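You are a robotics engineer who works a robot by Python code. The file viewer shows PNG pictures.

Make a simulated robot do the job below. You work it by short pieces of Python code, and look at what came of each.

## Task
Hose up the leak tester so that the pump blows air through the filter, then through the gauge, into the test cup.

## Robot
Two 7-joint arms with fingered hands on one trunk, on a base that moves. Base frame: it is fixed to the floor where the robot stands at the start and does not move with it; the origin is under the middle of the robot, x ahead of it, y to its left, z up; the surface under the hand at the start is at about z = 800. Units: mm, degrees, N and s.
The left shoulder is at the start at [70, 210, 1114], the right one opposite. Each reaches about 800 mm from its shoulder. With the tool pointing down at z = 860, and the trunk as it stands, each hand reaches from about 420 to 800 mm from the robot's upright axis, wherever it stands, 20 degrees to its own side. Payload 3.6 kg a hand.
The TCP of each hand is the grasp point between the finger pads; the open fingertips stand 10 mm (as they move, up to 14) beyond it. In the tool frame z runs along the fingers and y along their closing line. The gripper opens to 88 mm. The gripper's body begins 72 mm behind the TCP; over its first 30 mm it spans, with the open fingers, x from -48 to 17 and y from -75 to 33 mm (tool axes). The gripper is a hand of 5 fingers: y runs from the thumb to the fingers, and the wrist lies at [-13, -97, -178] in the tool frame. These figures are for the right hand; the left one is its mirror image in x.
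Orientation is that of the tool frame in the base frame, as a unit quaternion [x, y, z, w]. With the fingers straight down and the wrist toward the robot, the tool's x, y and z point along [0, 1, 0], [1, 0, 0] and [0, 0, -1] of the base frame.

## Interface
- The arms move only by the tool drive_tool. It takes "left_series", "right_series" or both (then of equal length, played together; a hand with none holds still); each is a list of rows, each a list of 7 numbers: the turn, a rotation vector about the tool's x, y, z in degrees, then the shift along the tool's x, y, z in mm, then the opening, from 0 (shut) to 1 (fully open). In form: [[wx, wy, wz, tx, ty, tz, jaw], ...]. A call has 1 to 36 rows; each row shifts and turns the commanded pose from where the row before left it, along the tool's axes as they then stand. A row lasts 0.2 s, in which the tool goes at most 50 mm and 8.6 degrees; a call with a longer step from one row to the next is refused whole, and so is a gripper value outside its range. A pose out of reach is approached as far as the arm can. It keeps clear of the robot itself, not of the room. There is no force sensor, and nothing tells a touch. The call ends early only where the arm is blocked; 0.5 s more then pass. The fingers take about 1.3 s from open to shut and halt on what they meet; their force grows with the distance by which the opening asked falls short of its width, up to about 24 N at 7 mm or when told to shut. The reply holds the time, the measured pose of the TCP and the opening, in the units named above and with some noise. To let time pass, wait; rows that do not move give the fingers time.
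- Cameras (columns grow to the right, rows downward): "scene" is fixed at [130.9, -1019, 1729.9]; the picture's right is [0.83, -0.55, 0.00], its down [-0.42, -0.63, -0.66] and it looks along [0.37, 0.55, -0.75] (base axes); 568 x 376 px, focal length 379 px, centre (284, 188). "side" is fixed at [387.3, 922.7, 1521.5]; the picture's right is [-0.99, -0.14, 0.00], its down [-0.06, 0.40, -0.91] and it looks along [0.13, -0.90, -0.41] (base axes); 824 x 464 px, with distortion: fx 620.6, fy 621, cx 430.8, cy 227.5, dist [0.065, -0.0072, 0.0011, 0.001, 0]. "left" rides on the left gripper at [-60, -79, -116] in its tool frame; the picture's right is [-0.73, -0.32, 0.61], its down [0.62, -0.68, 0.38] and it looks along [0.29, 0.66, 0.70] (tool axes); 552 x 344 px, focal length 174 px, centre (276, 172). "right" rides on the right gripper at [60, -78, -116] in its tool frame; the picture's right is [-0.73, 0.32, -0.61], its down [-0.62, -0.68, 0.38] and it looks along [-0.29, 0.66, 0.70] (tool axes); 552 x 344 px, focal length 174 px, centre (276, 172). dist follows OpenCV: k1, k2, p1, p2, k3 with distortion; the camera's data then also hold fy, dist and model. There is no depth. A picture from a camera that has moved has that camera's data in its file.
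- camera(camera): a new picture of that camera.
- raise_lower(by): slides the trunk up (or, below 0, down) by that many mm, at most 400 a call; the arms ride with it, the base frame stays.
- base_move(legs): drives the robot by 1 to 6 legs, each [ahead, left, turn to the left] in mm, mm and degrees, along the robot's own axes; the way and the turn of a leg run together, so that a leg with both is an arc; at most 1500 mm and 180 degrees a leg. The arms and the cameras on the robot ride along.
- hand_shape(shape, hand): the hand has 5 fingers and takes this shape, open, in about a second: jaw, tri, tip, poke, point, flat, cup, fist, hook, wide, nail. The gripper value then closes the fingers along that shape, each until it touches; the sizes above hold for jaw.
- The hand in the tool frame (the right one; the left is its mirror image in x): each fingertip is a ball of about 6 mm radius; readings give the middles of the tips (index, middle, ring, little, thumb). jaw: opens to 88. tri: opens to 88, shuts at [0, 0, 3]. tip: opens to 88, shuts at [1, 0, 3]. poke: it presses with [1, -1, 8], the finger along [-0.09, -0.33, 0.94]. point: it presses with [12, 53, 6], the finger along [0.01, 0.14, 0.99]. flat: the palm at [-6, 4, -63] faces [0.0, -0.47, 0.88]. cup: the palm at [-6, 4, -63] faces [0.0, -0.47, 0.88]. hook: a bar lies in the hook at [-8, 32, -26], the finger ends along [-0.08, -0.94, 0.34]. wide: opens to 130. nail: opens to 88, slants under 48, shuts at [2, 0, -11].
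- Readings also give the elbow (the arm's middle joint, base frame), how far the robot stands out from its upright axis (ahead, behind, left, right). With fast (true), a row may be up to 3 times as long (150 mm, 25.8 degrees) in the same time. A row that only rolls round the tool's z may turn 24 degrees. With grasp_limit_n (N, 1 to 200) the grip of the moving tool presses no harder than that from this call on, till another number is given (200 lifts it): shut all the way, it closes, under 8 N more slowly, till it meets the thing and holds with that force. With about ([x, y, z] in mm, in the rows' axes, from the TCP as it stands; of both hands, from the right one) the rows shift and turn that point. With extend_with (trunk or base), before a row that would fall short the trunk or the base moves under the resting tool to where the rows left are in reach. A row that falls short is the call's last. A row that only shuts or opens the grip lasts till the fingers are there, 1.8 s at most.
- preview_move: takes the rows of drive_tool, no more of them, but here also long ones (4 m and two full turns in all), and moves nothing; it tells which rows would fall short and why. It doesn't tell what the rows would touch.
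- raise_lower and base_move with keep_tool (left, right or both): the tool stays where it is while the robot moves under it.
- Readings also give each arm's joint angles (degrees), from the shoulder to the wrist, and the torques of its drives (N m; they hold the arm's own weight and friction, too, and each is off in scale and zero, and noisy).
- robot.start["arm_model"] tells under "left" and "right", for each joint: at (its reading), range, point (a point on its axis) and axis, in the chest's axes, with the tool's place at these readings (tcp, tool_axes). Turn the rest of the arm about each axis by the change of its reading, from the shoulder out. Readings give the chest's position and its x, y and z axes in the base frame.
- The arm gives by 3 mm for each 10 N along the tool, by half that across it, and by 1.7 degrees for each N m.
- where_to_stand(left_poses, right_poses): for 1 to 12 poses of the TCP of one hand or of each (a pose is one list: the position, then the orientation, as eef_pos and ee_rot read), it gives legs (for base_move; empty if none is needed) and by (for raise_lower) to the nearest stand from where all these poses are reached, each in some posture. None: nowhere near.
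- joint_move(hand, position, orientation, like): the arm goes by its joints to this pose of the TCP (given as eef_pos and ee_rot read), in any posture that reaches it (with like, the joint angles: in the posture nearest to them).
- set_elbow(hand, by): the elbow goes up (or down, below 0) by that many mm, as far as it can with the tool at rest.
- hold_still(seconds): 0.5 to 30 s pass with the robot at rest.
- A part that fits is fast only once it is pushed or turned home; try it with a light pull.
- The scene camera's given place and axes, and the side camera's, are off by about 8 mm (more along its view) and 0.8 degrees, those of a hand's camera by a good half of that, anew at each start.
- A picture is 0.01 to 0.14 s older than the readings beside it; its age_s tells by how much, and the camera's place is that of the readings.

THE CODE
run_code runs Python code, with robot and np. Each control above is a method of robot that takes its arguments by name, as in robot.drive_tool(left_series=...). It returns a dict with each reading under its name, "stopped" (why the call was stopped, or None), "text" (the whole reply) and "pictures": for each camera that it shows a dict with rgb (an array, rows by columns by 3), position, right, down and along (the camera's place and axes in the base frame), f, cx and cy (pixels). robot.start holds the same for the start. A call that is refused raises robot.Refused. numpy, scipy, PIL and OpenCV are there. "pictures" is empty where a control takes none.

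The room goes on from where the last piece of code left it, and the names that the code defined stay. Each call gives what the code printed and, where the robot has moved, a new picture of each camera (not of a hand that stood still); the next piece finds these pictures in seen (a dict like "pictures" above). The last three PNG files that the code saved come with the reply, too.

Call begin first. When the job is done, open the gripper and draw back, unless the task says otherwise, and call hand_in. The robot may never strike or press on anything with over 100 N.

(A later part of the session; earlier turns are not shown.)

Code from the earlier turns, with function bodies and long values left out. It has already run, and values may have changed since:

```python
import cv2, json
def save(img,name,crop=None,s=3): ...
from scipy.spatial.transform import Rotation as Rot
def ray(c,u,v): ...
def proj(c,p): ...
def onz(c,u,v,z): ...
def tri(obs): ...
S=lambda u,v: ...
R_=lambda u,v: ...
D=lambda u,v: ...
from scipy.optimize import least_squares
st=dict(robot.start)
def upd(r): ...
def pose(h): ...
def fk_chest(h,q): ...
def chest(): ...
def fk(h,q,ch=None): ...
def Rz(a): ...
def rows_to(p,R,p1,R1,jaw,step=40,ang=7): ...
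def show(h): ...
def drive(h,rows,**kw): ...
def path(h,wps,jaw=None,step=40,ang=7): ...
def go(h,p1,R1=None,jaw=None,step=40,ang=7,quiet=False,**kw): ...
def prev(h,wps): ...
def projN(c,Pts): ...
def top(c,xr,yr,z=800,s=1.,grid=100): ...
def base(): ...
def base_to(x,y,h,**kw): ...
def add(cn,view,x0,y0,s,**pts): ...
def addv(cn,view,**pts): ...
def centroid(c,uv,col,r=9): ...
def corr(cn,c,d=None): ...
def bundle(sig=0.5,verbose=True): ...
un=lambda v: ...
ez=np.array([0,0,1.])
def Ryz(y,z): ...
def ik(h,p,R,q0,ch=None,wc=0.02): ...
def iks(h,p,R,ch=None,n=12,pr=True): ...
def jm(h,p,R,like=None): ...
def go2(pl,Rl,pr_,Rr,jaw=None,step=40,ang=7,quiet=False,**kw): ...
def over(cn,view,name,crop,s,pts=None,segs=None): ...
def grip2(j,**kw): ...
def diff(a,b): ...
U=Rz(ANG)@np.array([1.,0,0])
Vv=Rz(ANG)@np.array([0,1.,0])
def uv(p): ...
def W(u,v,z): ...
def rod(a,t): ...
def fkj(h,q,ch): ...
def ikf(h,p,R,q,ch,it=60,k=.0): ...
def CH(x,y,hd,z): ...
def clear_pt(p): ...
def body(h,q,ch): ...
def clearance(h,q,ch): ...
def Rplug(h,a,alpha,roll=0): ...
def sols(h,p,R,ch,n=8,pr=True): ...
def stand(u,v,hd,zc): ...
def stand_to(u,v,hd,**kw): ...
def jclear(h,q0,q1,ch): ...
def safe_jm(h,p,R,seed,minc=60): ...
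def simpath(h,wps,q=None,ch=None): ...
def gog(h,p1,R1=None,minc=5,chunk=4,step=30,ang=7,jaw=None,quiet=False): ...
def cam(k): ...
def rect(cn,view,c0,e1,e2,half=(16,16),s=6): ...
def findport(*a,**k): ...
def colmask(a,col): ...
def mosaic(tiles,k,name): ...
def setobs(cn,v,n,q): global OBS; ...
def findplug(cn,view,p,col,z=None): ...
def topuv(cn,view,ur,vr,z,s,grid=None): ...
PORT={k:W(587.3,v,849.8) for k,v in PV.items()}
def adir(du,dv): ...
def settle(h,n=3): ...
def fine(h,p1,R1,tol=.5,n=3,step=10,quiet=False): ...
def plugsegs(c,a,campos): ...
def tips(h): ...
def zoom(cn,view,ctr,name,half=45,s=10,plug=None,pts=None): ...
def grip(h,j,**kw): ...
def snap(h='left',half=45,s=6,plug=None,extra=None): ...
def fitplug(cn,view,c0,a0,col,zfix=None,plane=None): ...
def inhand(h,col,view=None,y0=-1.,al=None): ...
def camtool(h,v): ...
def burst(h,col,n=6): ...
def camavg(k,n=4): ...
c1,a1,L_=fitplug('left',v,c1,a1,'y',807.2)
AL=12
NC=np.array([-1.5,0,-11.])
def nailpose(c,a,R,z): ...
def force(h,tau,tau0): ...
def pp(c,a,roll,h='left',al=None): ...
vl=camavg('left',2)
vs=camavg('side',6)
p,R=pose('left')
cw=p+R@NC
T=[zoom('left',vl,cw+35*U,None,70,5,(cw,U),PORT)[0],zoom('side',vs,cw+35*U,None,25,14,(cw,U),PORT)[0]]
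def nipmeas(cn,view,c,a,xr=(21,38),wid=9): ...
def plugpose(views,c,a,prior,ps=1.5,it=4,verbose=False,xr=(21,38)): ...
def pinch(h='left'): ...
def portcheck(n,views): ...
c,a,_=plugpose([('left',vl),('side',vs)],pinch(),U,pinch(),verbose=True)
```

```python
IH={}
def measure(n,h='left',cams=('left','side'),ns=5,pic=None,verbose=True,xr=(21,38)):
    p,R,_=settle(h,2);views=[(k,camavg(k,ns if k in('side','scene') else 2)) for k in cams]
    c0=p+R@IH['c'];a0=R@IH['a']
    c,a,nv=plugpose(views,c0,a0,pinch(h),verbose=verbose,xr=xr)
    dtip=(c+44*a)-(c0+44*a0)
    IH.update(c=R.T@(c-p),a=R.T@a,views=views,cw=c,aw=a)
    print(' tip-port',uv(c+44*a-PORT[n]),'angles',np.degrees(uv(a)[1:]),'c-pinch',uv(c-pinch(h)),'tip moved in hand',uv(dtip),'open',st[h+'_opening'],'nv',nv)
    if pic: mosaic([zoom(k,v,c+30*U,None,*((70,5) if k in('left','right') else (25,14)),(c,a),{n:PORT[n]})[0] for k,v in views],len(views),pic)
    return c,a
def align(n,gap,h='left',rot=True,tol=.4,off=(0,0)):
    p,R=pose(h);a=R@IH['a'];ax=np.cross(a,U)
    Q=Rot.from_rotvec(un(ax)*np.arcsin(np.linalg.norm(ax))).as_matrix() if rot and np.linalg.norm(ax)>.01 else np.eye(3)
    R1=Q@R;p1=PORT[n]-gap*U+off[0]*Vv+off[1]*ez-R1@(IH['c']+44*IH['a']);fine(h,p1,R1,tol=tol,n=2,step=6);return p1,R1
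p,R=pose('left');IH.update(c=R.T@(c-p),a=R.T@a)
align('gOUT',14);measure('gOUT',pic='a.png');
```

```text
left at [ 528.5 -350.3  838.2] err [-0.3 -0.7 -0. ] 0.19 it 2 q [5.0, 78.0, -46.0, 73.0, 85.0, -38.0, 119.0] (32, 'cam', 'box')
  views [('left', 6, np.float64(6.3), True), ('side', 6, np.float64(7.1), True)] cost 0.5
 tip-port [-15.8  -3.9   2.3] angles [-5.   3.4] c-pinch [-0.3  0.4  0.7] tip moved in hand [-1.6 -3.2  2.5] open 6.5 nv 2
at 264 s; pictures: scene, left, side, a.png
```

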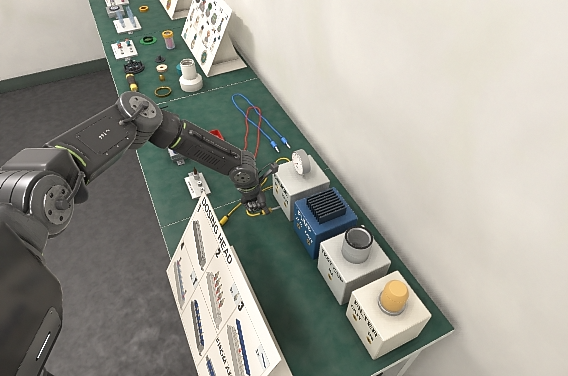

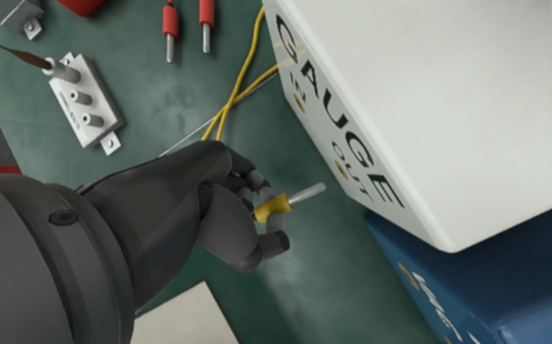

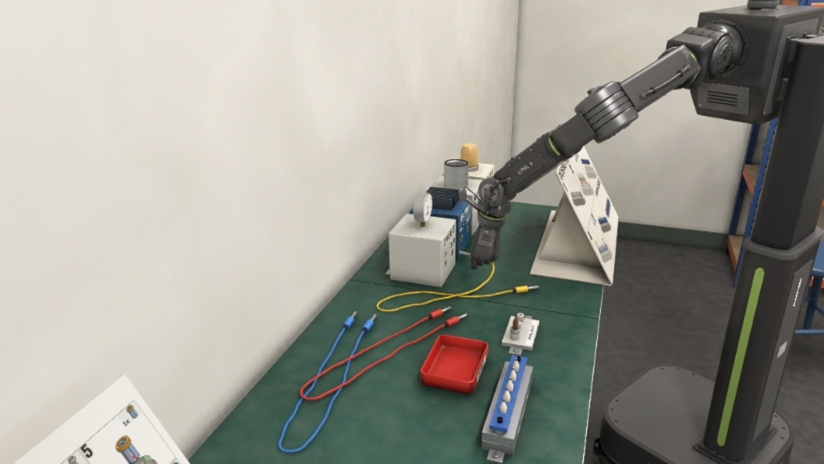

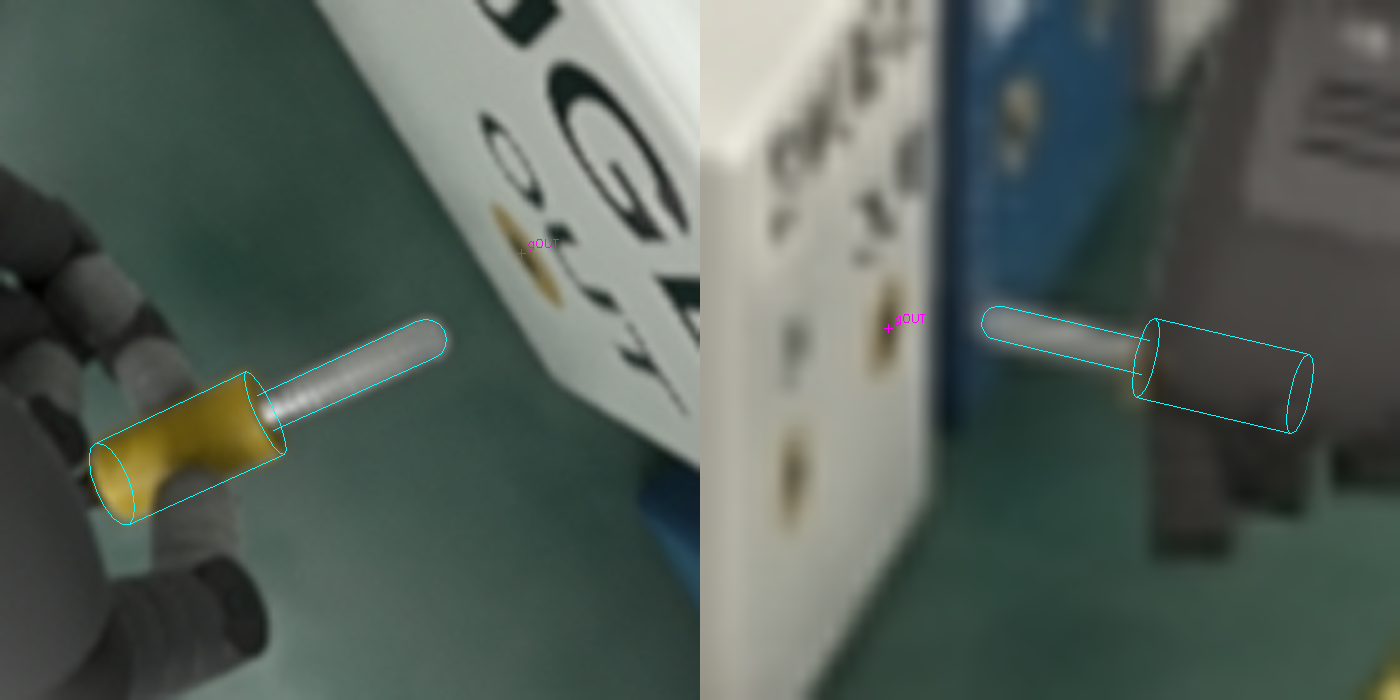

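```python
def quick(h='left',v=None,xr=(21,38)):
    """one hand-camera picture; the plug is taken to swing only about the tool's z"""
    v=v or cam(h);p,R=camtool(h,v);c=p+R@IH['c'];a=R@IH['a']
    for k in range(3):
        m=nipmeas(h,v,c,a,xr)
        if not m: return None
        o=m['cam']['position'];y=R[:,1]
        def res(x):
            c2=c+x[0]*y;a2=un(a+x[1]*y);n=un(np.cross(c2-o,a2));return np.array([(q-o)@n/.25 for q in m['pts']]+[(R.T@(c2-p)-IH['c'])[1]/1.])
        s=least_squares(res,[0,0]);c=c+s.x[0]*y;a=un(a+s.x[1]*y)
    return c,a,R.T@(c-p),R.T@a
for i in range(16):
    upd(robot.hold_still(seconds=.5));r=quick();print(st['time_s'],uv(r[0]+44*r[1]-PORT['gOUT']),r[2],st['left_opening'],[st['left_fingertips'][k] for k in(0,4)])
```

```text
264.1 [-17.2  -3.7   4.2] [ -1.8  -3.3 -11.8] 6.5 [[-2.8, 6.9, -9.8], [-1.0, -13.1, -12.1]]
264.6 [-17.2  -3.7   4.2] [ -1.8  -3.3 -11.8] 6.5 [[-2.8, 6.9, -9.8], [-1.0, -13.1, -12.1]]
265.1 [-17.2  -3.7   4.2] [ -1.8  -3.4 -11.8] 6.5 [[-2.8, 6.9, -9.8], [-1.0, -13.1, -12.1]]
265.6 [-17.   -2.1   3. ] [ -1.8  -3.5 -11.8] 6.6 [[-2.8, 6.9, -9.8], [-1.8, -13.2, -12.3]]
266.1 [-17.   -1.9   2.9] [ -1.8  -3.6 -11.8] 6.6 [[-2.8, 6.9, -9.8], [-1.8, -13.2, -12.3]]
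266.6 [-17.   -1.9   2.9] [ -1.8  -3.6 -11.8] 6.6 [[-2.8, 6.9, -9.8], [-1.8, -13.2, -12.3]]
267.1 [-17.   -1.9   2.9] [ -1.8  -3.6 -11.8] 6.6 [[-2.8, 6.9, -9.8], [-1.8, -13.2, -12.3]]
267.6 [-17.   -1.9   2.9] [ -1.8  -3.6 -11.8] 6.6 [[-2.8, 6.9, -9.8], [-1.8, -13.2, -12.3]]
268.1 [-17.   -1.9   2.9] [ -1.8  -3.7 -11.8] 6.6 [[-2.8, 6.9, -9.8], [-1.8, -13.2, -12.3]]
268.6 [-17.   -1.9   2.9] [ -1.8  -3.7 -11.8] 6.6 [[-2.8, 6.9, -9.8], [-1.8, -13.2, -12.3]]
269.2 [-17.   -2.    2.9] [ -1.8  -3.7 -11.8] 6.6 [[-2.8, 6.9, -9.8], [-1.8, -13.2, -12.3]]
269.7 [-17.   -2.    2.9] [ -1.8  -3.8 -11.8] 6.6 [[-2.8, 6.9, -9.8], [-1.8, -13.2, -12.3]]
270.2 [-17.   -2.    2.9] [ -1.8  -3.8 -11.8] 6.6 [[-2.8, 6.9, -9.8], [-1.8, -13.2, -12.3]]
270.7 [-17.1  -2.9   3.6] [ -1.8  -3.7 -11.8] 6.8 [[-2.8, 6.9, -9.8], [-1.0, -13.7, -12.6]]
271.2 [-17.1  -3.    3.7] [ -1.8  -3.5 -11.8] 6.8 [[-2.8, 6.9, -9.8], [-1.0, -13.7, -12.6]]
271.7 [-17.1  -3.    3.7] [ -1.8  -3.5 -11.8] 6.8 [[-2.8, 6.9, -9.8], [-1.0, -13.7, -12.6]]
at 272 s; pictures: scene, side
```

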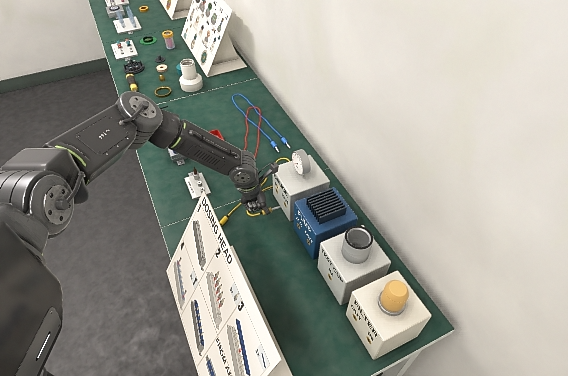

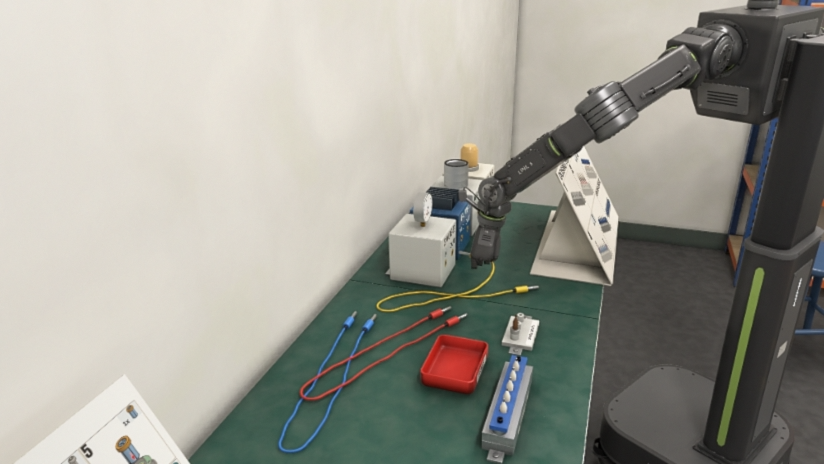

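```python
def portpx(cn,view,n):
    """pixel offset of the seen ring from its predicted place (brass-colour centroid)"""
    c=corr(cn,view);p=PORT[n];d=un(c['position']-p)
    if d@-U<.05: return None
    th=np.linspace(0,2*np.pi,40,endpoint=False);ring=np.array([proj(c,p+9*(np.cos(t)*Vv+np.sin(t)*ez)) for t in th])
    lo=np.floor(ring.min(0)-5).astype(int);hi=np.ceil(ring.max(0)+5).astype(int)
    if lo.min()<0: return None
    f=c['rgb'][lo[1]:hi[1],lo[0]:hi[0]].astype(float);m=f[...,0]-f[...,2];m=m-np.median(m);pk=m.max()
    if pk<15: return None
    m=np.clip(m/pk*2-.5,0,1);Y,X=np.mgrid[lo[1]:hi[1],lo[0]:hi[0]]+.5
    # weight by the ring's two ends, so that the dark hole and a nipple in front matter little
    e=np.linalg.svd(ring-ring.mean(0))[2];P_=np.stack([X,Y],-1)-ring.mean(0);s=P_@e[0];t=P_@e[1];L=np.abs((ring-ring.mean(0))@e[0]).max()
    ends=[]
    for sg in(-1,1):
        k=m*(sg*s>0);o=np.argsort(-(sg*s).ravel());cw=np.cumsum(k.ravel()[o])
        if cw[-1]<2: return None
        ends.append(sg*np.interp(.06*m.sum(),cw,(sg*s).ravel()[o]))
    return ring.mean(0)+(ends[0]+ends[1])/2*e[0]+(m*t).sum()/m.sum()*e[1]-ring.mean(0)
def fixview(cn,v,n,verbose=False):
    if cn not in('left','right'): return v
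    d=portpx(cn,v,n)
    if verbose: print('  port px',cn,None if d is None else d.round(2).tolist())
    if d is None or np.linalg.norm(d)>3.5: return v
    c=corr(cn,v);z=(PORT[n]-c['position'])@c['along'];v=dict(v);v['position']=v['position']-(d[0]*c['right']+d[1]*c['down'])*z/c['f'];return v
def measure(n,h='left',cams=('left','side'),ns=5,pic=None,verbose=False,xr=(21,38)):
    upd(robot.hold_still(seconds=.5));views=[(k,camavg(k,ns if k in('side','scene') else 1)) for k in cams]
    views=[(k,fixview(k,v,n,verbose)) for k,v in views]
    p,R=camtool(h,views[0][1]);c0=p+R@IH['c'];a0=R@IH['a'];ft=np.array(st[h+'_fingertips']);pin=p+R@(ft[0]+ft[4])/2
    c,a,nv=plugpose(views,c0,a0,pin,verbose=verbose,xr=xr)
    IH.update(c=R.T@(c-p),a=R.T@a,views=views,cw=c,aw=a)
    print(' tip-port',uv(c+44*a-PORT[n]),'angles',np.degrees(uv(a)[1:]),'in hand c',IH['c'],'tip',IH['c']+44*IH['a'],'open',st[h+'_opening'],'nv',nv)
    if pic: mosaic([zoom(k,v,c+30*U,None,*((70,5) if k in('left','right') else (25,14)),(c,a),{n:PORT[n]})[0] for k,v in views],len(views),pic)
    return c,a
def shift(h,d,step=5,Q=None,about=None):
    p,R=pose(h)
    if Q is None: return drive(h,path(h,[(p+d,R)],None,step))
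    return drive(h,path(h,[(about+d+Q@(p-about),Q@R)],None,step,3))
def turnto(a):
    ax=np.cross(a,U);return Rot.from_rotvec(un(ax)*np.arcsin(np.linalg.norm(ax))).as_matrix()
def servo(n,gap,h='left',tol=.8,it=6):
    for i in range(it):
        v=fixview(h,cam(h),n);r=quick(h,v,xr=(19,36))
        if r is None: print(' lost');return False
        e=r[0]+44*r[1]-(PORT[n]-gap*U);ue=uv(e);print('  servo',ue,np.degrees(uv(r[1])[1:]))
        if np.hypot(ue[1],ue[2])<tol and abs(ue[0])<2.5: IH['gap']=gap-ue[0];return True
        shift(h,-e)
    return False
c,a=measure('gOUT',verbose=True)
shift('left',PORT['gOUT']-14*U-(c+44*a),Q=turnto(un(a+.4*U)),about=c+44*a)
c,a=measure('gOUT',verbose=True,pic='a.png')
```

```text
port px left [1.24, 0.4]
  views [('left', 6, np.float64(6.2), True), ('side', 6, np.float64(7.0), True)] cost 0.4
 tip-port [-16.2  -2.5   2.2] angles [-4.1  1.2] in hand c [ -3.1  -3.6 -11. ] tip [-45.7  -6.7  -0.5] open 6.8 nv 2
  port px left [-0.29, 1.83]
  views [('left', 6, np.float64(6.2), True), ('side', 6, np.float64(7.0), False)] cost 0.2
 tip-port [-15.   -0.3   0.4] angles [-1.3  1.4] in hand c [ -1.5  -3.2 -11.1] tip [-44.2  -6.9  -1.2] open 6.8 nv 2
at 274 s; pictures: scene, left, side, a.png
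```

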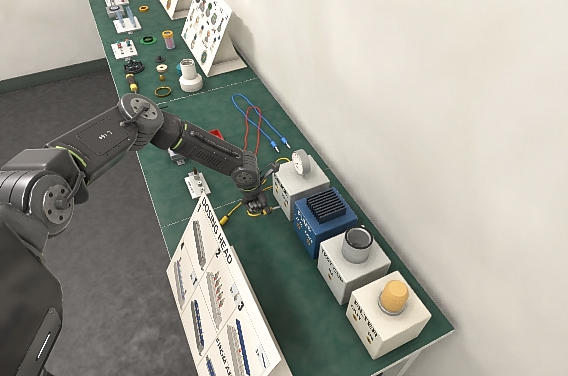

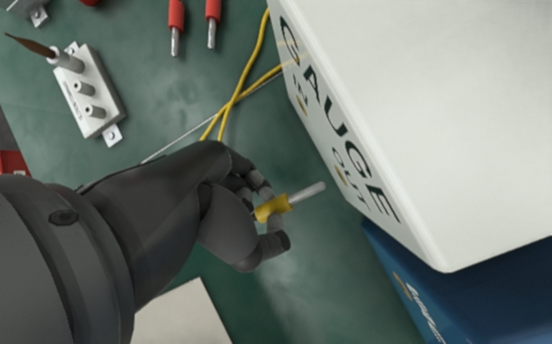

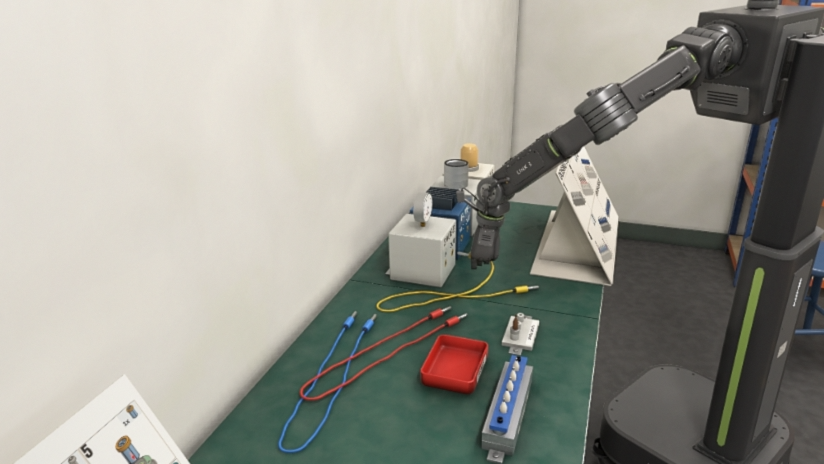

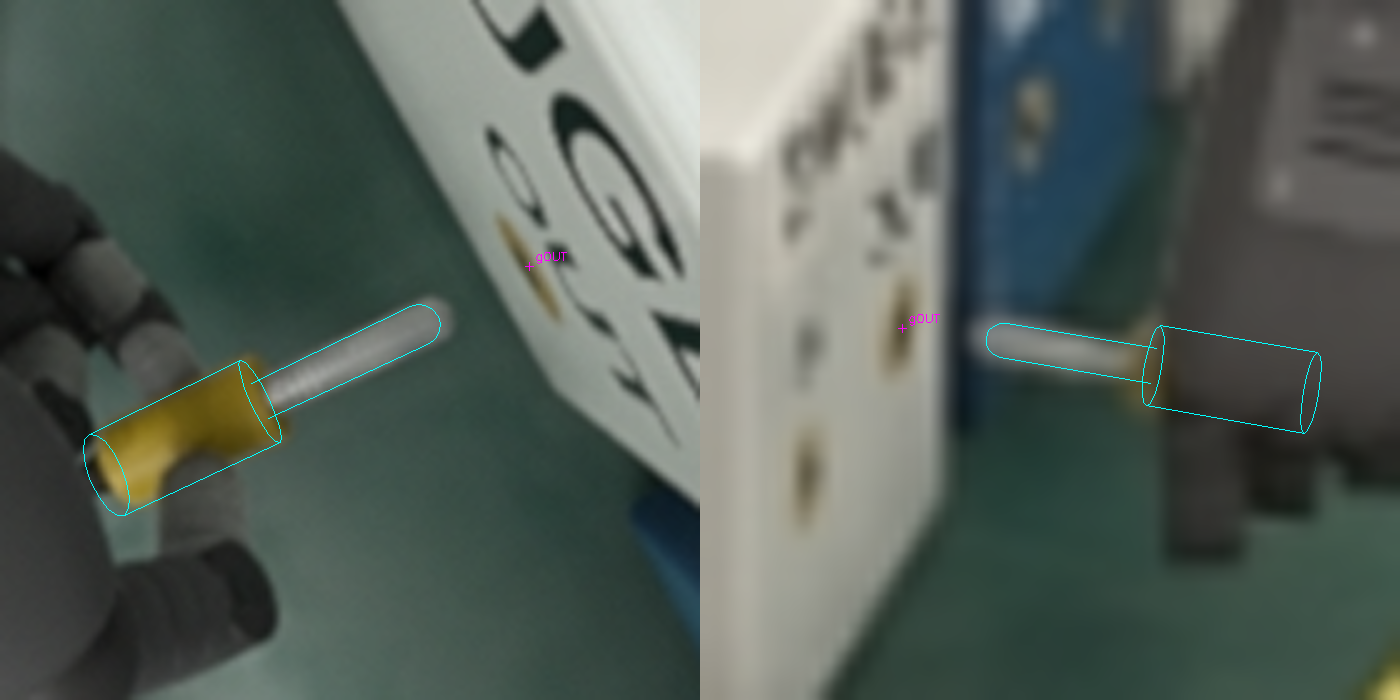

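```python
def look(n,h='left',name='a.png',cams=('left','side')):
    views=[(k,camavg(k,3 if k in('side','scene') else 1)) for k in cams];p,R=camtool(h,views[0][1]);c=p+R@IH['c'];a=R@IH['a']
    print(' rigid tip-port',uv(c+44*a-PORT[n]),'open',st[h+'_opening'],[st[h+'_fingertips'][k] for k in(0,4)],'F',force(h,st[h+'_joint torques'],TAU0),'q',np.round(st[h+'_joint angles']).tolist())
    T=[zoom(k,v,c+22*U,None,*((70,5) if k in('left','right') else (25,14)),(c,a),{n:PORT[n]})[0] for k,v in views]
    if name: mosaic(T,len(T),name)
    return T
if servo('gOUT',14):
    TAU0=np.array(st['left_joint torques'])
    shift('left',20*U,step=4);look('gOUT')
```

```text
servo [-1.  -0.3  0.4] [-1.5  1.5]
 rigid tip-port [ 5.8 -0.6 -0. ] open 6.8 [[-2.8, 6.9, -9.8], [-1.0, -13.7, -12.6]] F [ 0.1  0.  -0.5] q [10.0, 73.0, -45.0, 66.0, 84.0, -44.0, 117.0]
at 275 s; pictures: scene, left, side, a.png
```

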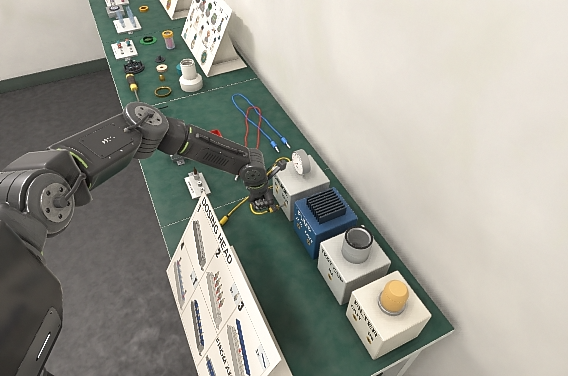

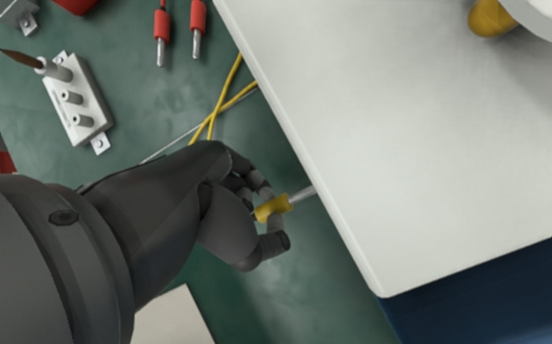

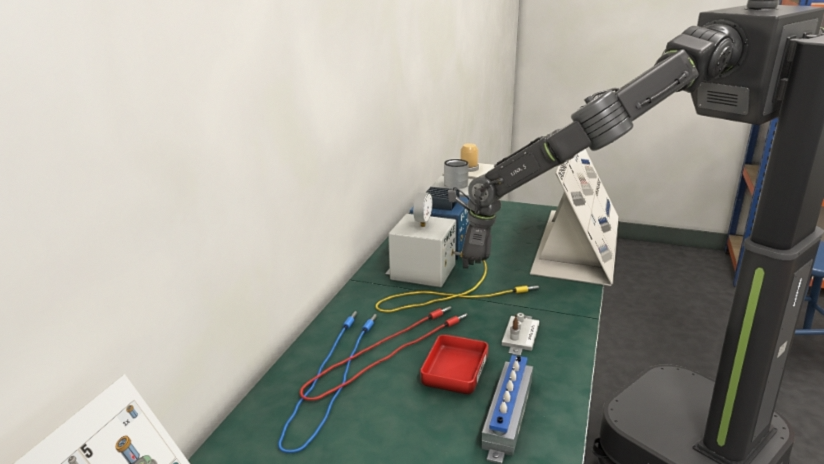

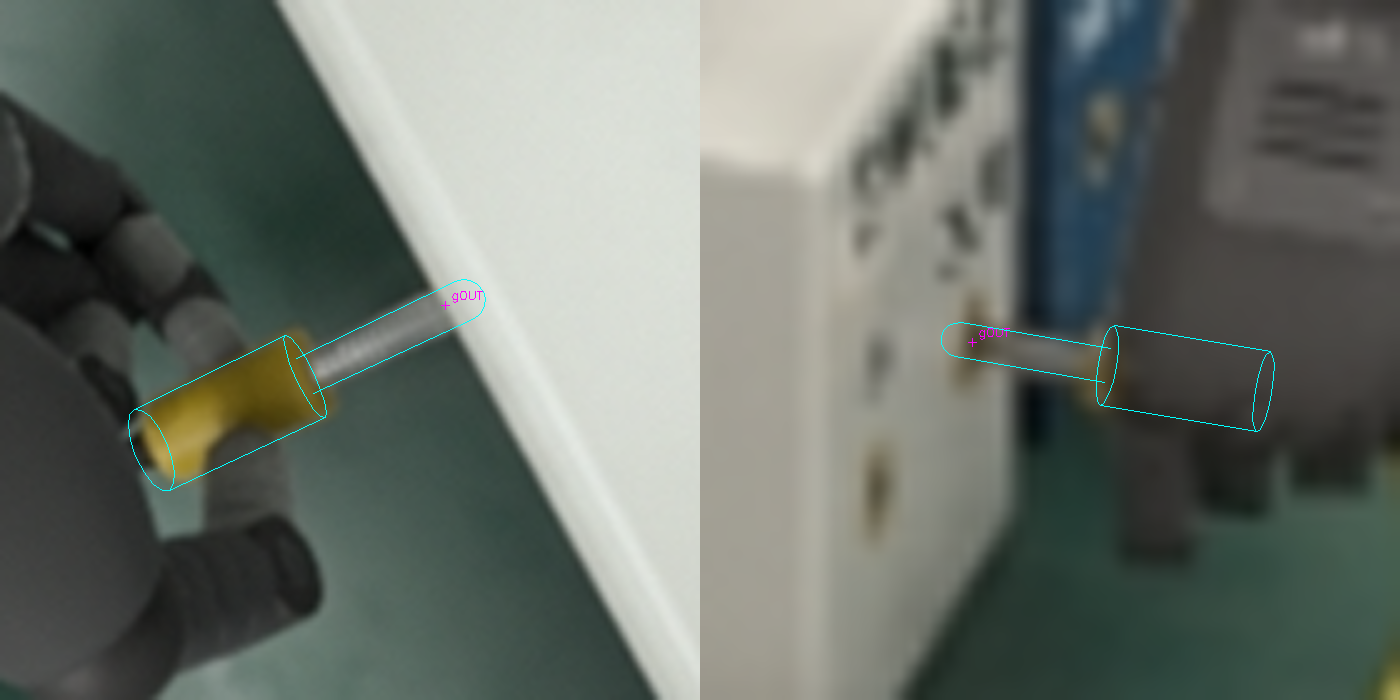

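```python
def depth(n,h='left'):
    p,R=pose(h);return uv(p+R@(IH['c']+44*IH['a'])-PORT[n])
def push(n,steps,d=3,Fmax=12,h='left'):
    for i in range(steps):
        shift(h,d*U);upd(robot.hold_still(seconds=.5));F=force(h,st[h+'_joint torques'],TAU0)
        print('  ',depth(n,h),'F',F,'open',st[h+'_opening'],[st[h+'_fingertips'][k] for k in(0,4)])
        if abs(F[0])>Fmax: break
push('gOUT',7,Fmax=8);look('gOUT');
```

```text
[ 8.4 -1.3  0.2] F [ 0.7 -0.   0.4] open 6.9 [[-2.8, 6.9, -9.8], [-1.0, -13.7, -12.6]]
   [10.7 -1.9  0.2] F [ 2.9 -0.1  1.1] open 6.9 [[-2.6, 6.8, -10.8], [-1.0, -13.7, -12.6]]
   [14.6 -1.7  2.1] F [3.1 0.4 1.2] open 6.8 [[-2.6, 6.8, -10.8], [-1.0, -13.7, -12.6]]
   [16.9 -1.3 -0.5] F [ 3.6  0.4 -0.3] open 7.2 [[-2.6, 6.8, -10.8], [-1.0, -13.7, -12.6]]
   [17.9 -2.4  0.5] F [5.7 0.8 0.9] open 7.1 [[-2.6, 6.8, -10.8], [-1.0, -13.7, -12.6]]
   [19.  -1.   0.4] F [7.3 1.6 1.1] open 7.2 [[-2.6, 6.8, -10.8], [0.3, -13.2, -12.3]]
   [21.1 -0.7  0.5] F [8.7 0.9 1.8] open 7.3 [[-2.6, 6.8, -10.8], [0.3, -13.2, -12.3]]
 rigid tip-port [21.3 -0.1  1.2] open 7.3 [[-2.6, 6.8, -10.8], [0.3, -13.2, -12.3]] F [8.7 0.9 1.8] q [15.0, 70.0, -44.0, 59.0, 83.0, -48.0, 113.0]
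at 283 s; pictures: scene, right, left, side, a.png
```

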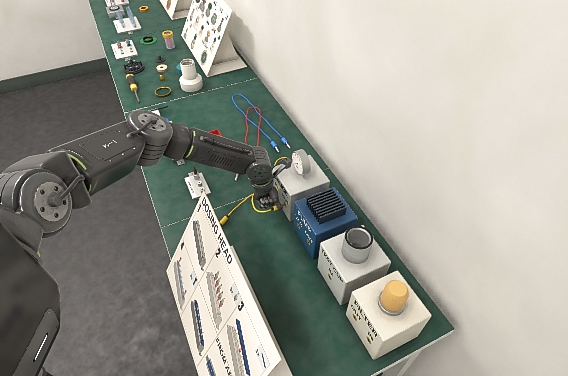

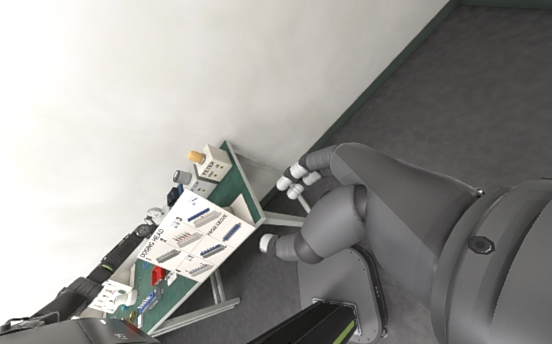

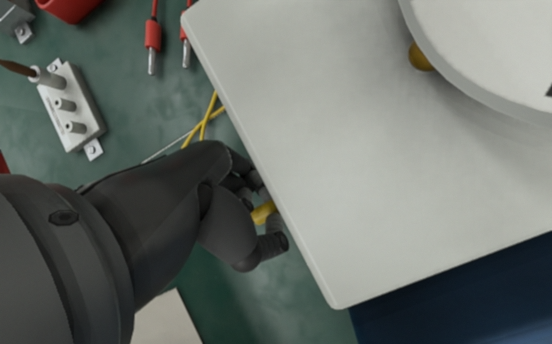

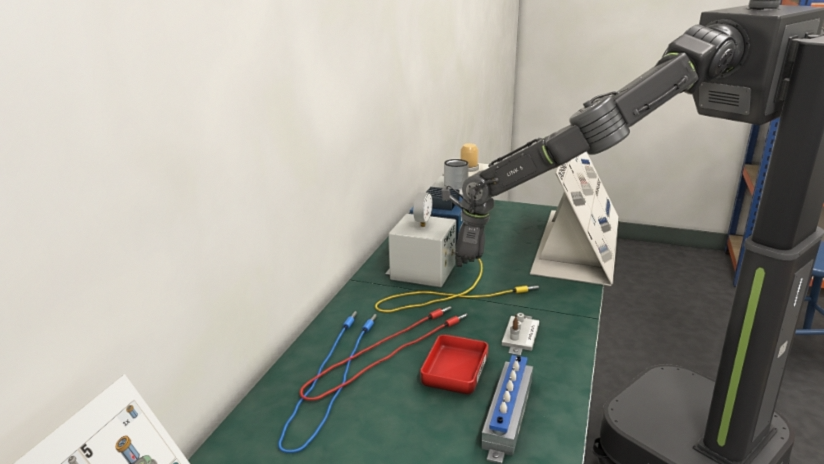

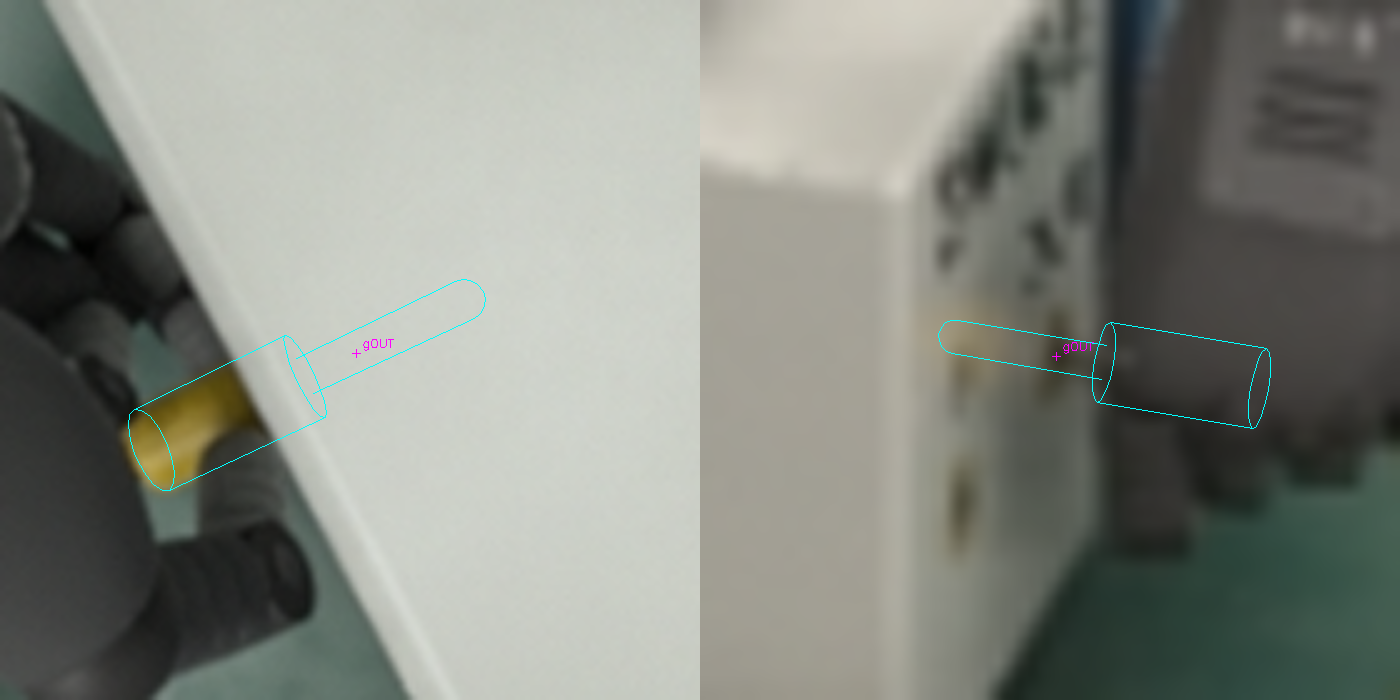

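```python
def rearpic(n,cn,v,s=8):
    c=corr(cn,v);p=PORT[n]-30*U;d=un(p-c['position']);s_=un(np.cross(d,U));im,A_,B_=rect(cn,v,p,U,s_,(35,22),s)
    for x in range(-60,1,10): k=int((x+65)*s);cv2.line(im,(k,0),(k,12),(255,0,255),1);cv2.line(im,(k,im.shape[0]-60),(k,im.shape[0]),(255,0,255),1);cv2.putText(im,str(x),(k+2,24),0,.4,(255,0,255),1)
    return im
T=[rearpic('gOUT','left',cam('left'))]
grip('left',0.,grasp_limit_n=200)
for i in range(5):
    push('gOUT',1,d=2.5);T.append(rearpic('gOUT','left',cam('left')))
    if force('left',st['left_joint torques'],TAU0)[0]>20: break
mosaic(T,2,'a.png')
```

```text
[23.8 -2.   1.8] F [8.3 1.7 0.3] open 6.0 [[-3.2, 7.4, -9.8], [-0.5, -12.9, -11.3]]
   [27.9 -1.8  1.2] F [8.7 2.1 0.2] open 5.9 [[-3.2, 7.4, -9.8], [-0.5, -12.9, -11.3]]
   [29.8 -1.6  1.7] F [ 8.2  2.3 -0. ] open 5.9 [[-3.2, 7.4, -9.8], [-1.0, -12.6, -12.7]]
   [31.8 -2.1  1.1] F [ 8.4  1.8 -0.2] open 5.9 [[-3.2, 7.4, -9.8], [-1.0, -12.6, -12.7]]
   [33.6 -1.7  0.7] F [ 9.6  2.5 -0.7] open 5.7 [[-3.2, 7.4, -9.8], [1.4, -12.2, -12.2]]
at 289 s; pictures: scene, left, side, a.png
```

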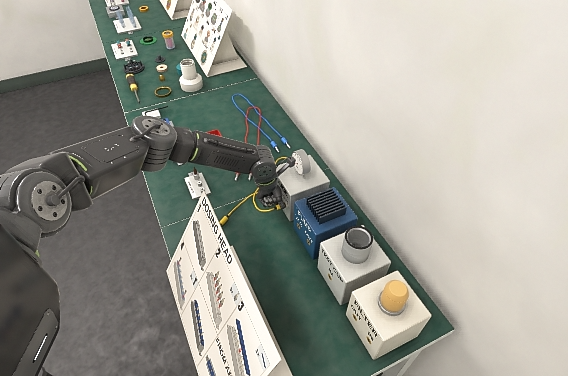

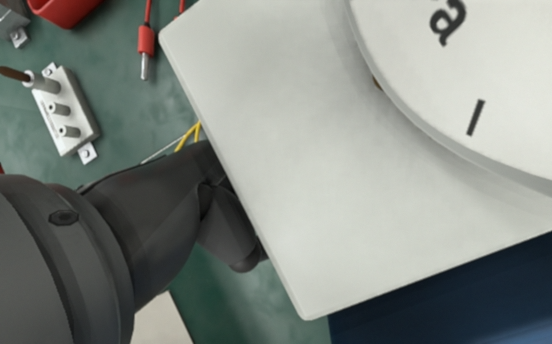

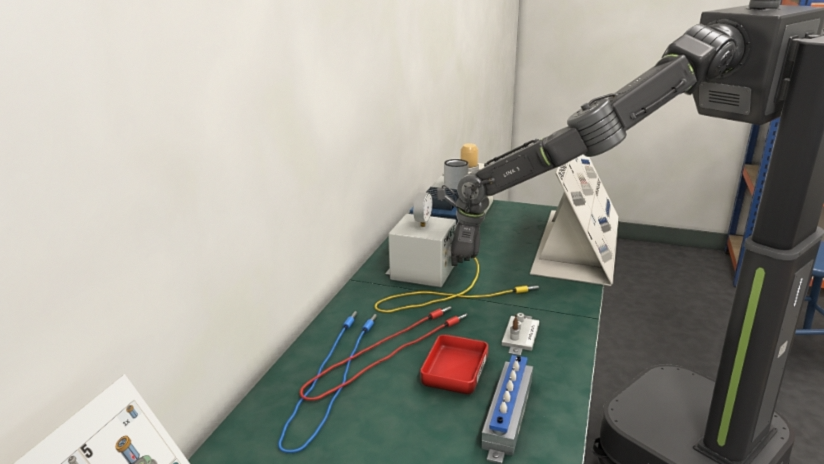

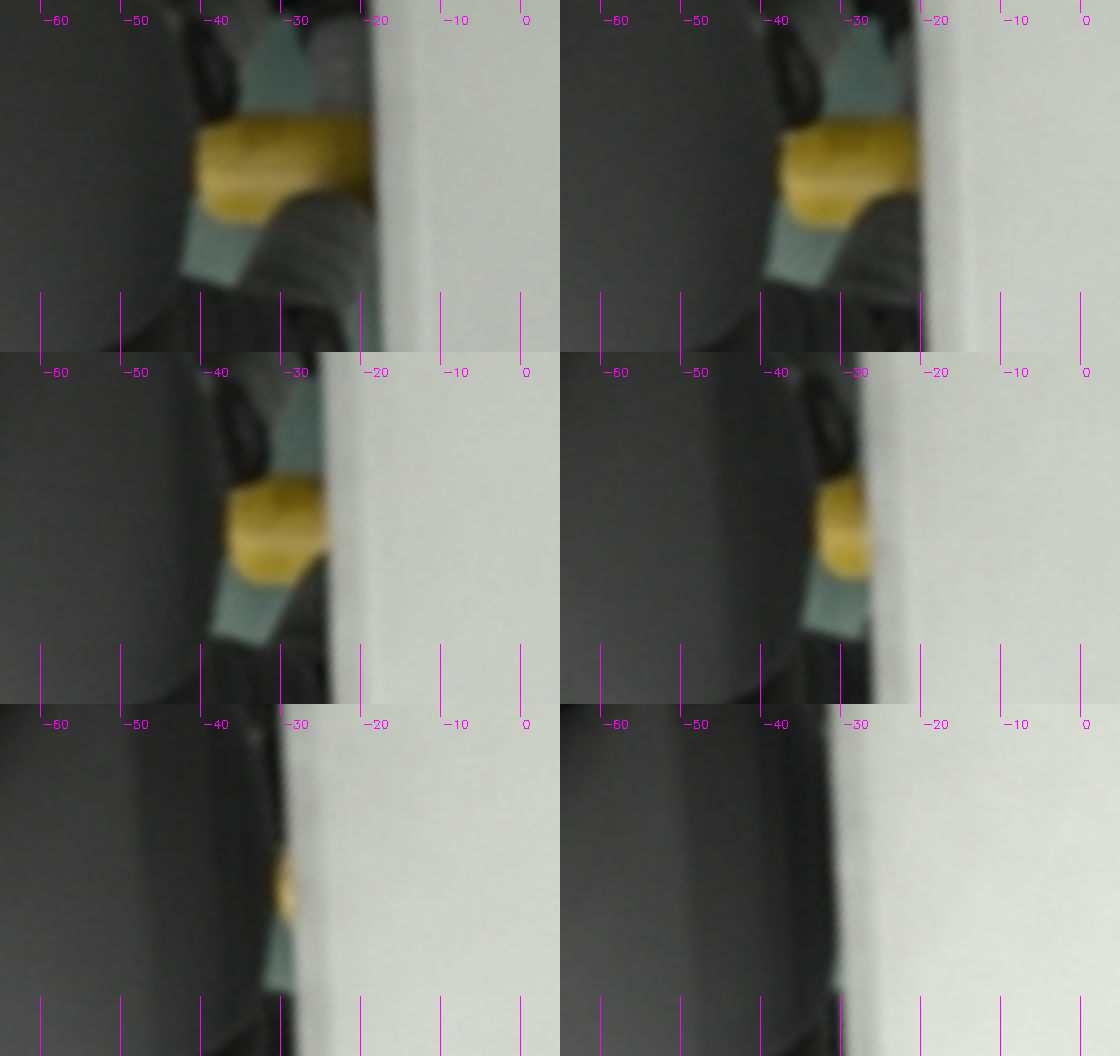

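```python
push('gOUT',3,d=1.5,Fmax=13)
print('ease');push('gOUT',4,d=-2,Fmax=99) if False else None
for i in range(7):
    push('gOUT',1,d=-2,Fmax=99)
    if force('left',st['left_joint torques'],TAU0)[0]<-2.0: break
mosaic([rearpic('gOUT','left',cam('left')),rearpic('gOUT','scene',camavg('scene'))],2,'a.png')
```

```text
[34.  -1.3  0.7] F [10.6  1.7  0.7] open 5.7 [[-3.2, 7.4, -9.8], [1.8, -11.7, -13.1]]
   [37.2 -0.8  0.3] F [11.7  2.5 -1.4] open 5.7 [[-3.2, 7.4, -9.8], [2.5, -12.5, -12.7]]
   [36.5 -2.1  1.2] F [12.7  3.  -1.7] open 5.7 [[-3.2, 7.4, -9.8], [2.5, -12.5, -12.7]]
ease
   [36.3 -2.1  1.3] F [10.9  2.1 -1.4] open 5.7 [[-3.2, 7.4, -9.8], [2.5, -12.5, -12.7]]
   [36.5 -1.6  1.6] F [ 8.3  1.6 -0.3] open 5.4 [[-3.2, 7.4, -9.8], [2.5, -12.5, -12.7]]
   [34.1 -1.4  0.7] F [ 5.8  0.5 -1. ] open 5.4 [[-3.2, 7.4, -9.8], [1.9, -12.3, -13.2]]
   [33.7 -2.2  1.7] F [ 2.5  0.7 -2.1] open 5.5 [[-3.2, 7.4, -9.8], [2.1, -12.1, -11.8]]
   [33.2 -2.3  1.7] F [ 0.8  0.3 -2.8] open 5.5 [[-3.2, 7.4, -9.8], [2.1, -12.1, -11.8]]
   [33.9 -2.6  0.6] F [-0.6  0.7 -2.9] open 5.4 [[-3.2, 7.4, -9.8], [1.0, -11.8, -12.3]]
   [33.5 -2.6  0.6] F [-2.7 -0.1 -3.6] open 5.2 [[-3.2, 7.4, -9.8], [1.0, -11.8, -12.3]]
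at 299 s; pictures: scene, right, side, a.png
```

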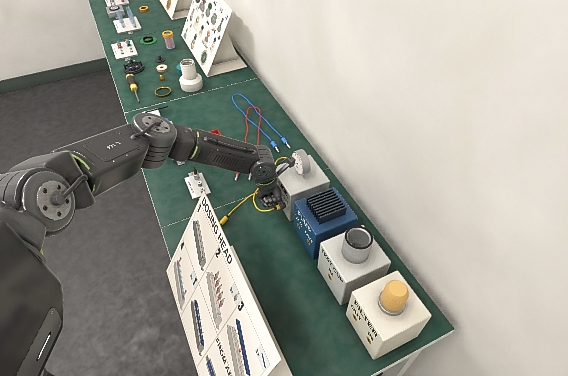

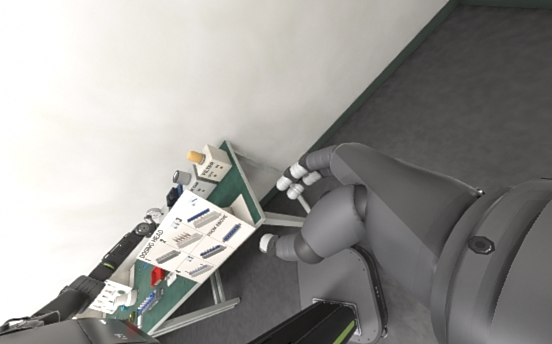

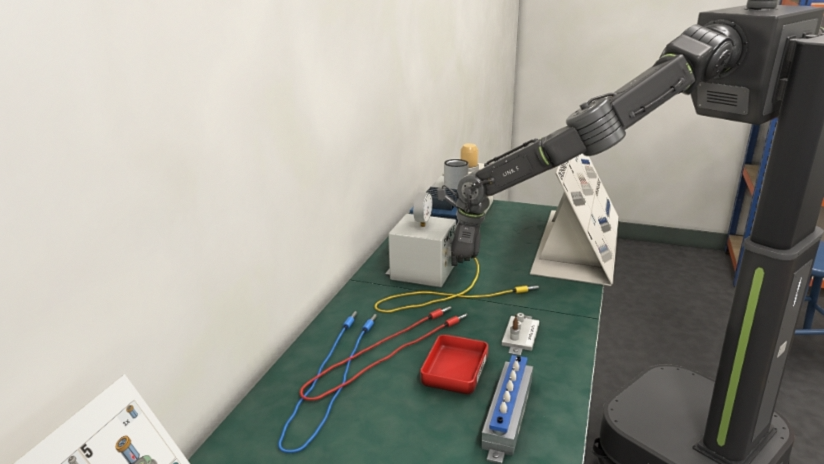

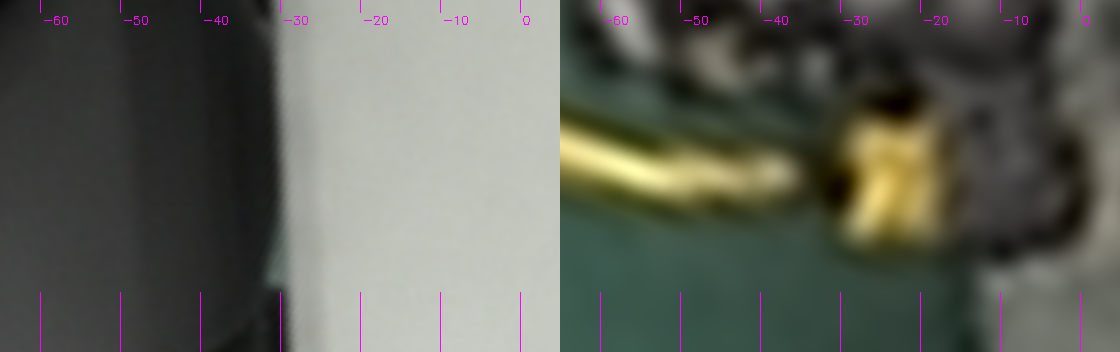

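```python
def release(h='left',j=.27):
    grip(h,j);p,R=pose(h)
    drive(h,path(h,[(p-8*U,R),(p-16*U-30*R[:,2],R),(p-60*U-35*R[:,2]+[0,0,15],R)],None,8));settle(h,1);show(h)
def inspect(n,col,cams=('left','side'),name='a.png'):
    T=[]
    for k in cams:
        v=camavg(k,4 if k in('side','scene') else 1)
        T+=[zoom(k,v,PORT[n]-14*U,None,*((40,7) if k in('left','right') else (20,14)),(PORT[n]-14*U,U))[0]]
    mosaic(T,len(T),name)
shift('left',2.5*U);release();inspect('gOUT','y',('left','side','scene'))
```

```text
left p [ 451.7 -403.7  880.3] x [-0.99, -0.03, -0.15] z [0.14, -0.62, -0.78] open 24.4 q [-1.8, 89.7, -46.9, 82.1, 92.9, -33.7, 123.4] elbow [215.4, -302.7, 1289.0] stop None
at 305 s; pictures: scene, left, side, a.png
```

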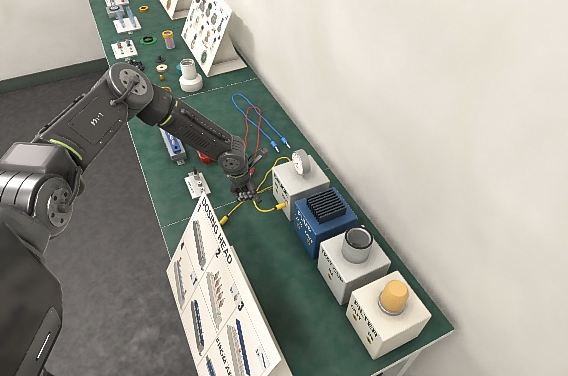

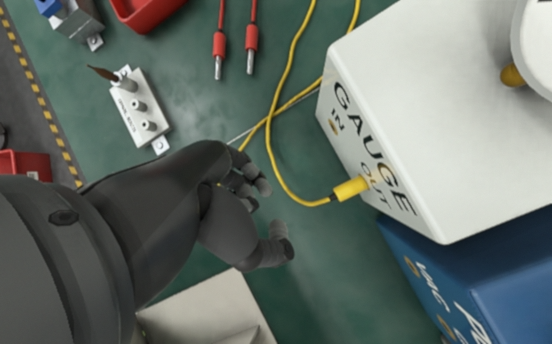

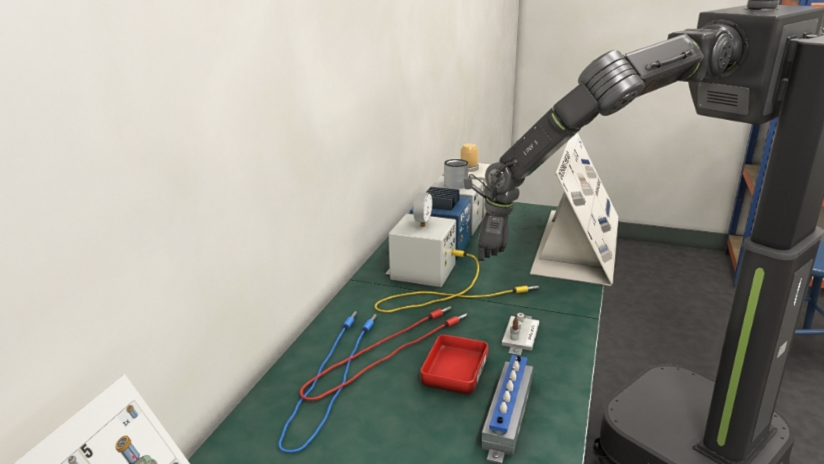

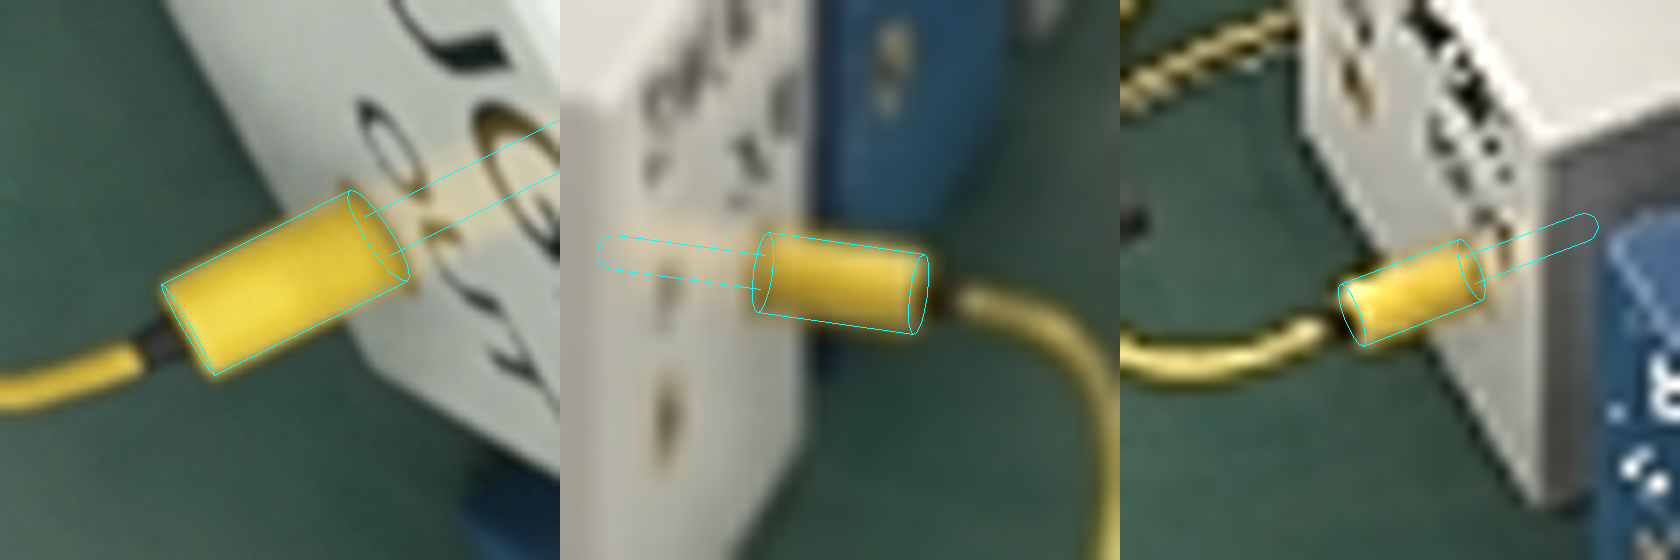

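```python
def ang(a): return np.degrees(np.arctan2(a@Vv,a@U))
def hover(c,a,col,z=850,h='left',ro=0):
    if not gog(h,*pp(np.r_[c[:2],z],a,ro),minc=15): return None
    upd(robot.hold_still(seconds=.5));v=cam(h);r=fitplug(h,v,c,a,col,807.2)
    print('plug',uv(r[0]),round(ang(r[1]),1),'len',r[2]);zoom(h,v,r[0]+12*r[1],'a.png',60,6,r[:2],tips(h));return r[0],r[1]
def pick(c,a,col,h='left',jaw=.27,back=1.5,ro=0):
    global TAU0
    Rg=Rplug(h,a,AL,ro);grip(h,jaw)
    if not gog(h,nailpose(c-(back-1.5)*a,a,Rg,826),Rg,minc=10,quiet=True): return False
    fine(h,nailpose(c-(back-1.5)*a,a,Rg,811),Rg,n=2,step=5,tol=.8);TAU0=np.array(st[h+'_joint torques']);T=[snap(plug=(c,a))]
    shift(h,-3*ez)
    for i in range(5):
        upd(robot.hold_still(seconds=.5));p,R=pose(h);F=force(h,st[h+'_joint torques'],TAU0);zc=(p+R@NC)[2];print('  down',uv(p+R@NC),F)
        if (F[2]<-2 and zc<808.5) or zc<805.8 or np.linalg.norm(F)>6: break
        shift(h,-1.3*ez)
    grip(h,0.,grasp_limit_n=5);upd(robot.hold_still(seconds=1));grip(h,0.,grasp_limit_n=15);upd(robot.hold_still(seconds=1));T.append(snap())
    shift(h,18*ez,step=8);upd(robot.hold_still(seconds=1));print(st[h+'_opening'],[st[h+'_fingertips'][k] for k in(0,4)]);T.append(snap())
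    mosaic(T,3,'a.png');IH.clear();IH.update(c=np.array([-2.,-3,-11]),a=np.array([-np.cos(np.radians(AL)),0,np.sin(np.radians(AL))]))
    return st[h+'_opening']>4
vs=cam('side');cs=corr('side',vs);c2=onz(cs,520,289.5,807.2);print(uv(c2),uv(onz(cs,538,287.5,807.2)))
c2=W(408,-290,807.2);a2=adir(-.77,-.64)
ok=gog('left',*pp(W(480,-290,900),Rz(-60)@U,38),minc=15)
stand_to(-70,-560,-30,keep_tool='left')
ok=ok and gog('left',*pp(W(430,-280,890),a2,30),minc=15)
if ok: r=hover(c2,a2,'y')
```

```text
[ 410.1 -289.7  807.2] [ 372.  -311.5  807.2]
left uv [ 475.2 -292.3  891.6] err [0.7 1.9 0.3] q [-2.0, 89.0, -48.0, 68.0, 125.0, -41.0, 27.0] (72, 'palm', 'box')
base [-155.7 -545.1  -38.9] None
stand [ -70.  -562.6    0. ] -30.0
left uv [ 426.1 -276.4  881.1] err [ 0.3 -0.2  0.7] q [0.0, 87.0, -44.0, 89.0, 104.0, -44.0, -24.0] (89, 'knuckle', 'box')
left uv [ 407.5 -290.7  836.7] err [ 0.1 -0.1 -2.2] q [-41.0, 50.0, 20.0, 86.0, 104.0, -47.0, -61.0] (61, 'knuckle', 'table')
plug [ 408.  -289.7  807.2] -146.2 len 17.5
at 319 s; pictures: scene, right, left, side, a.png
```

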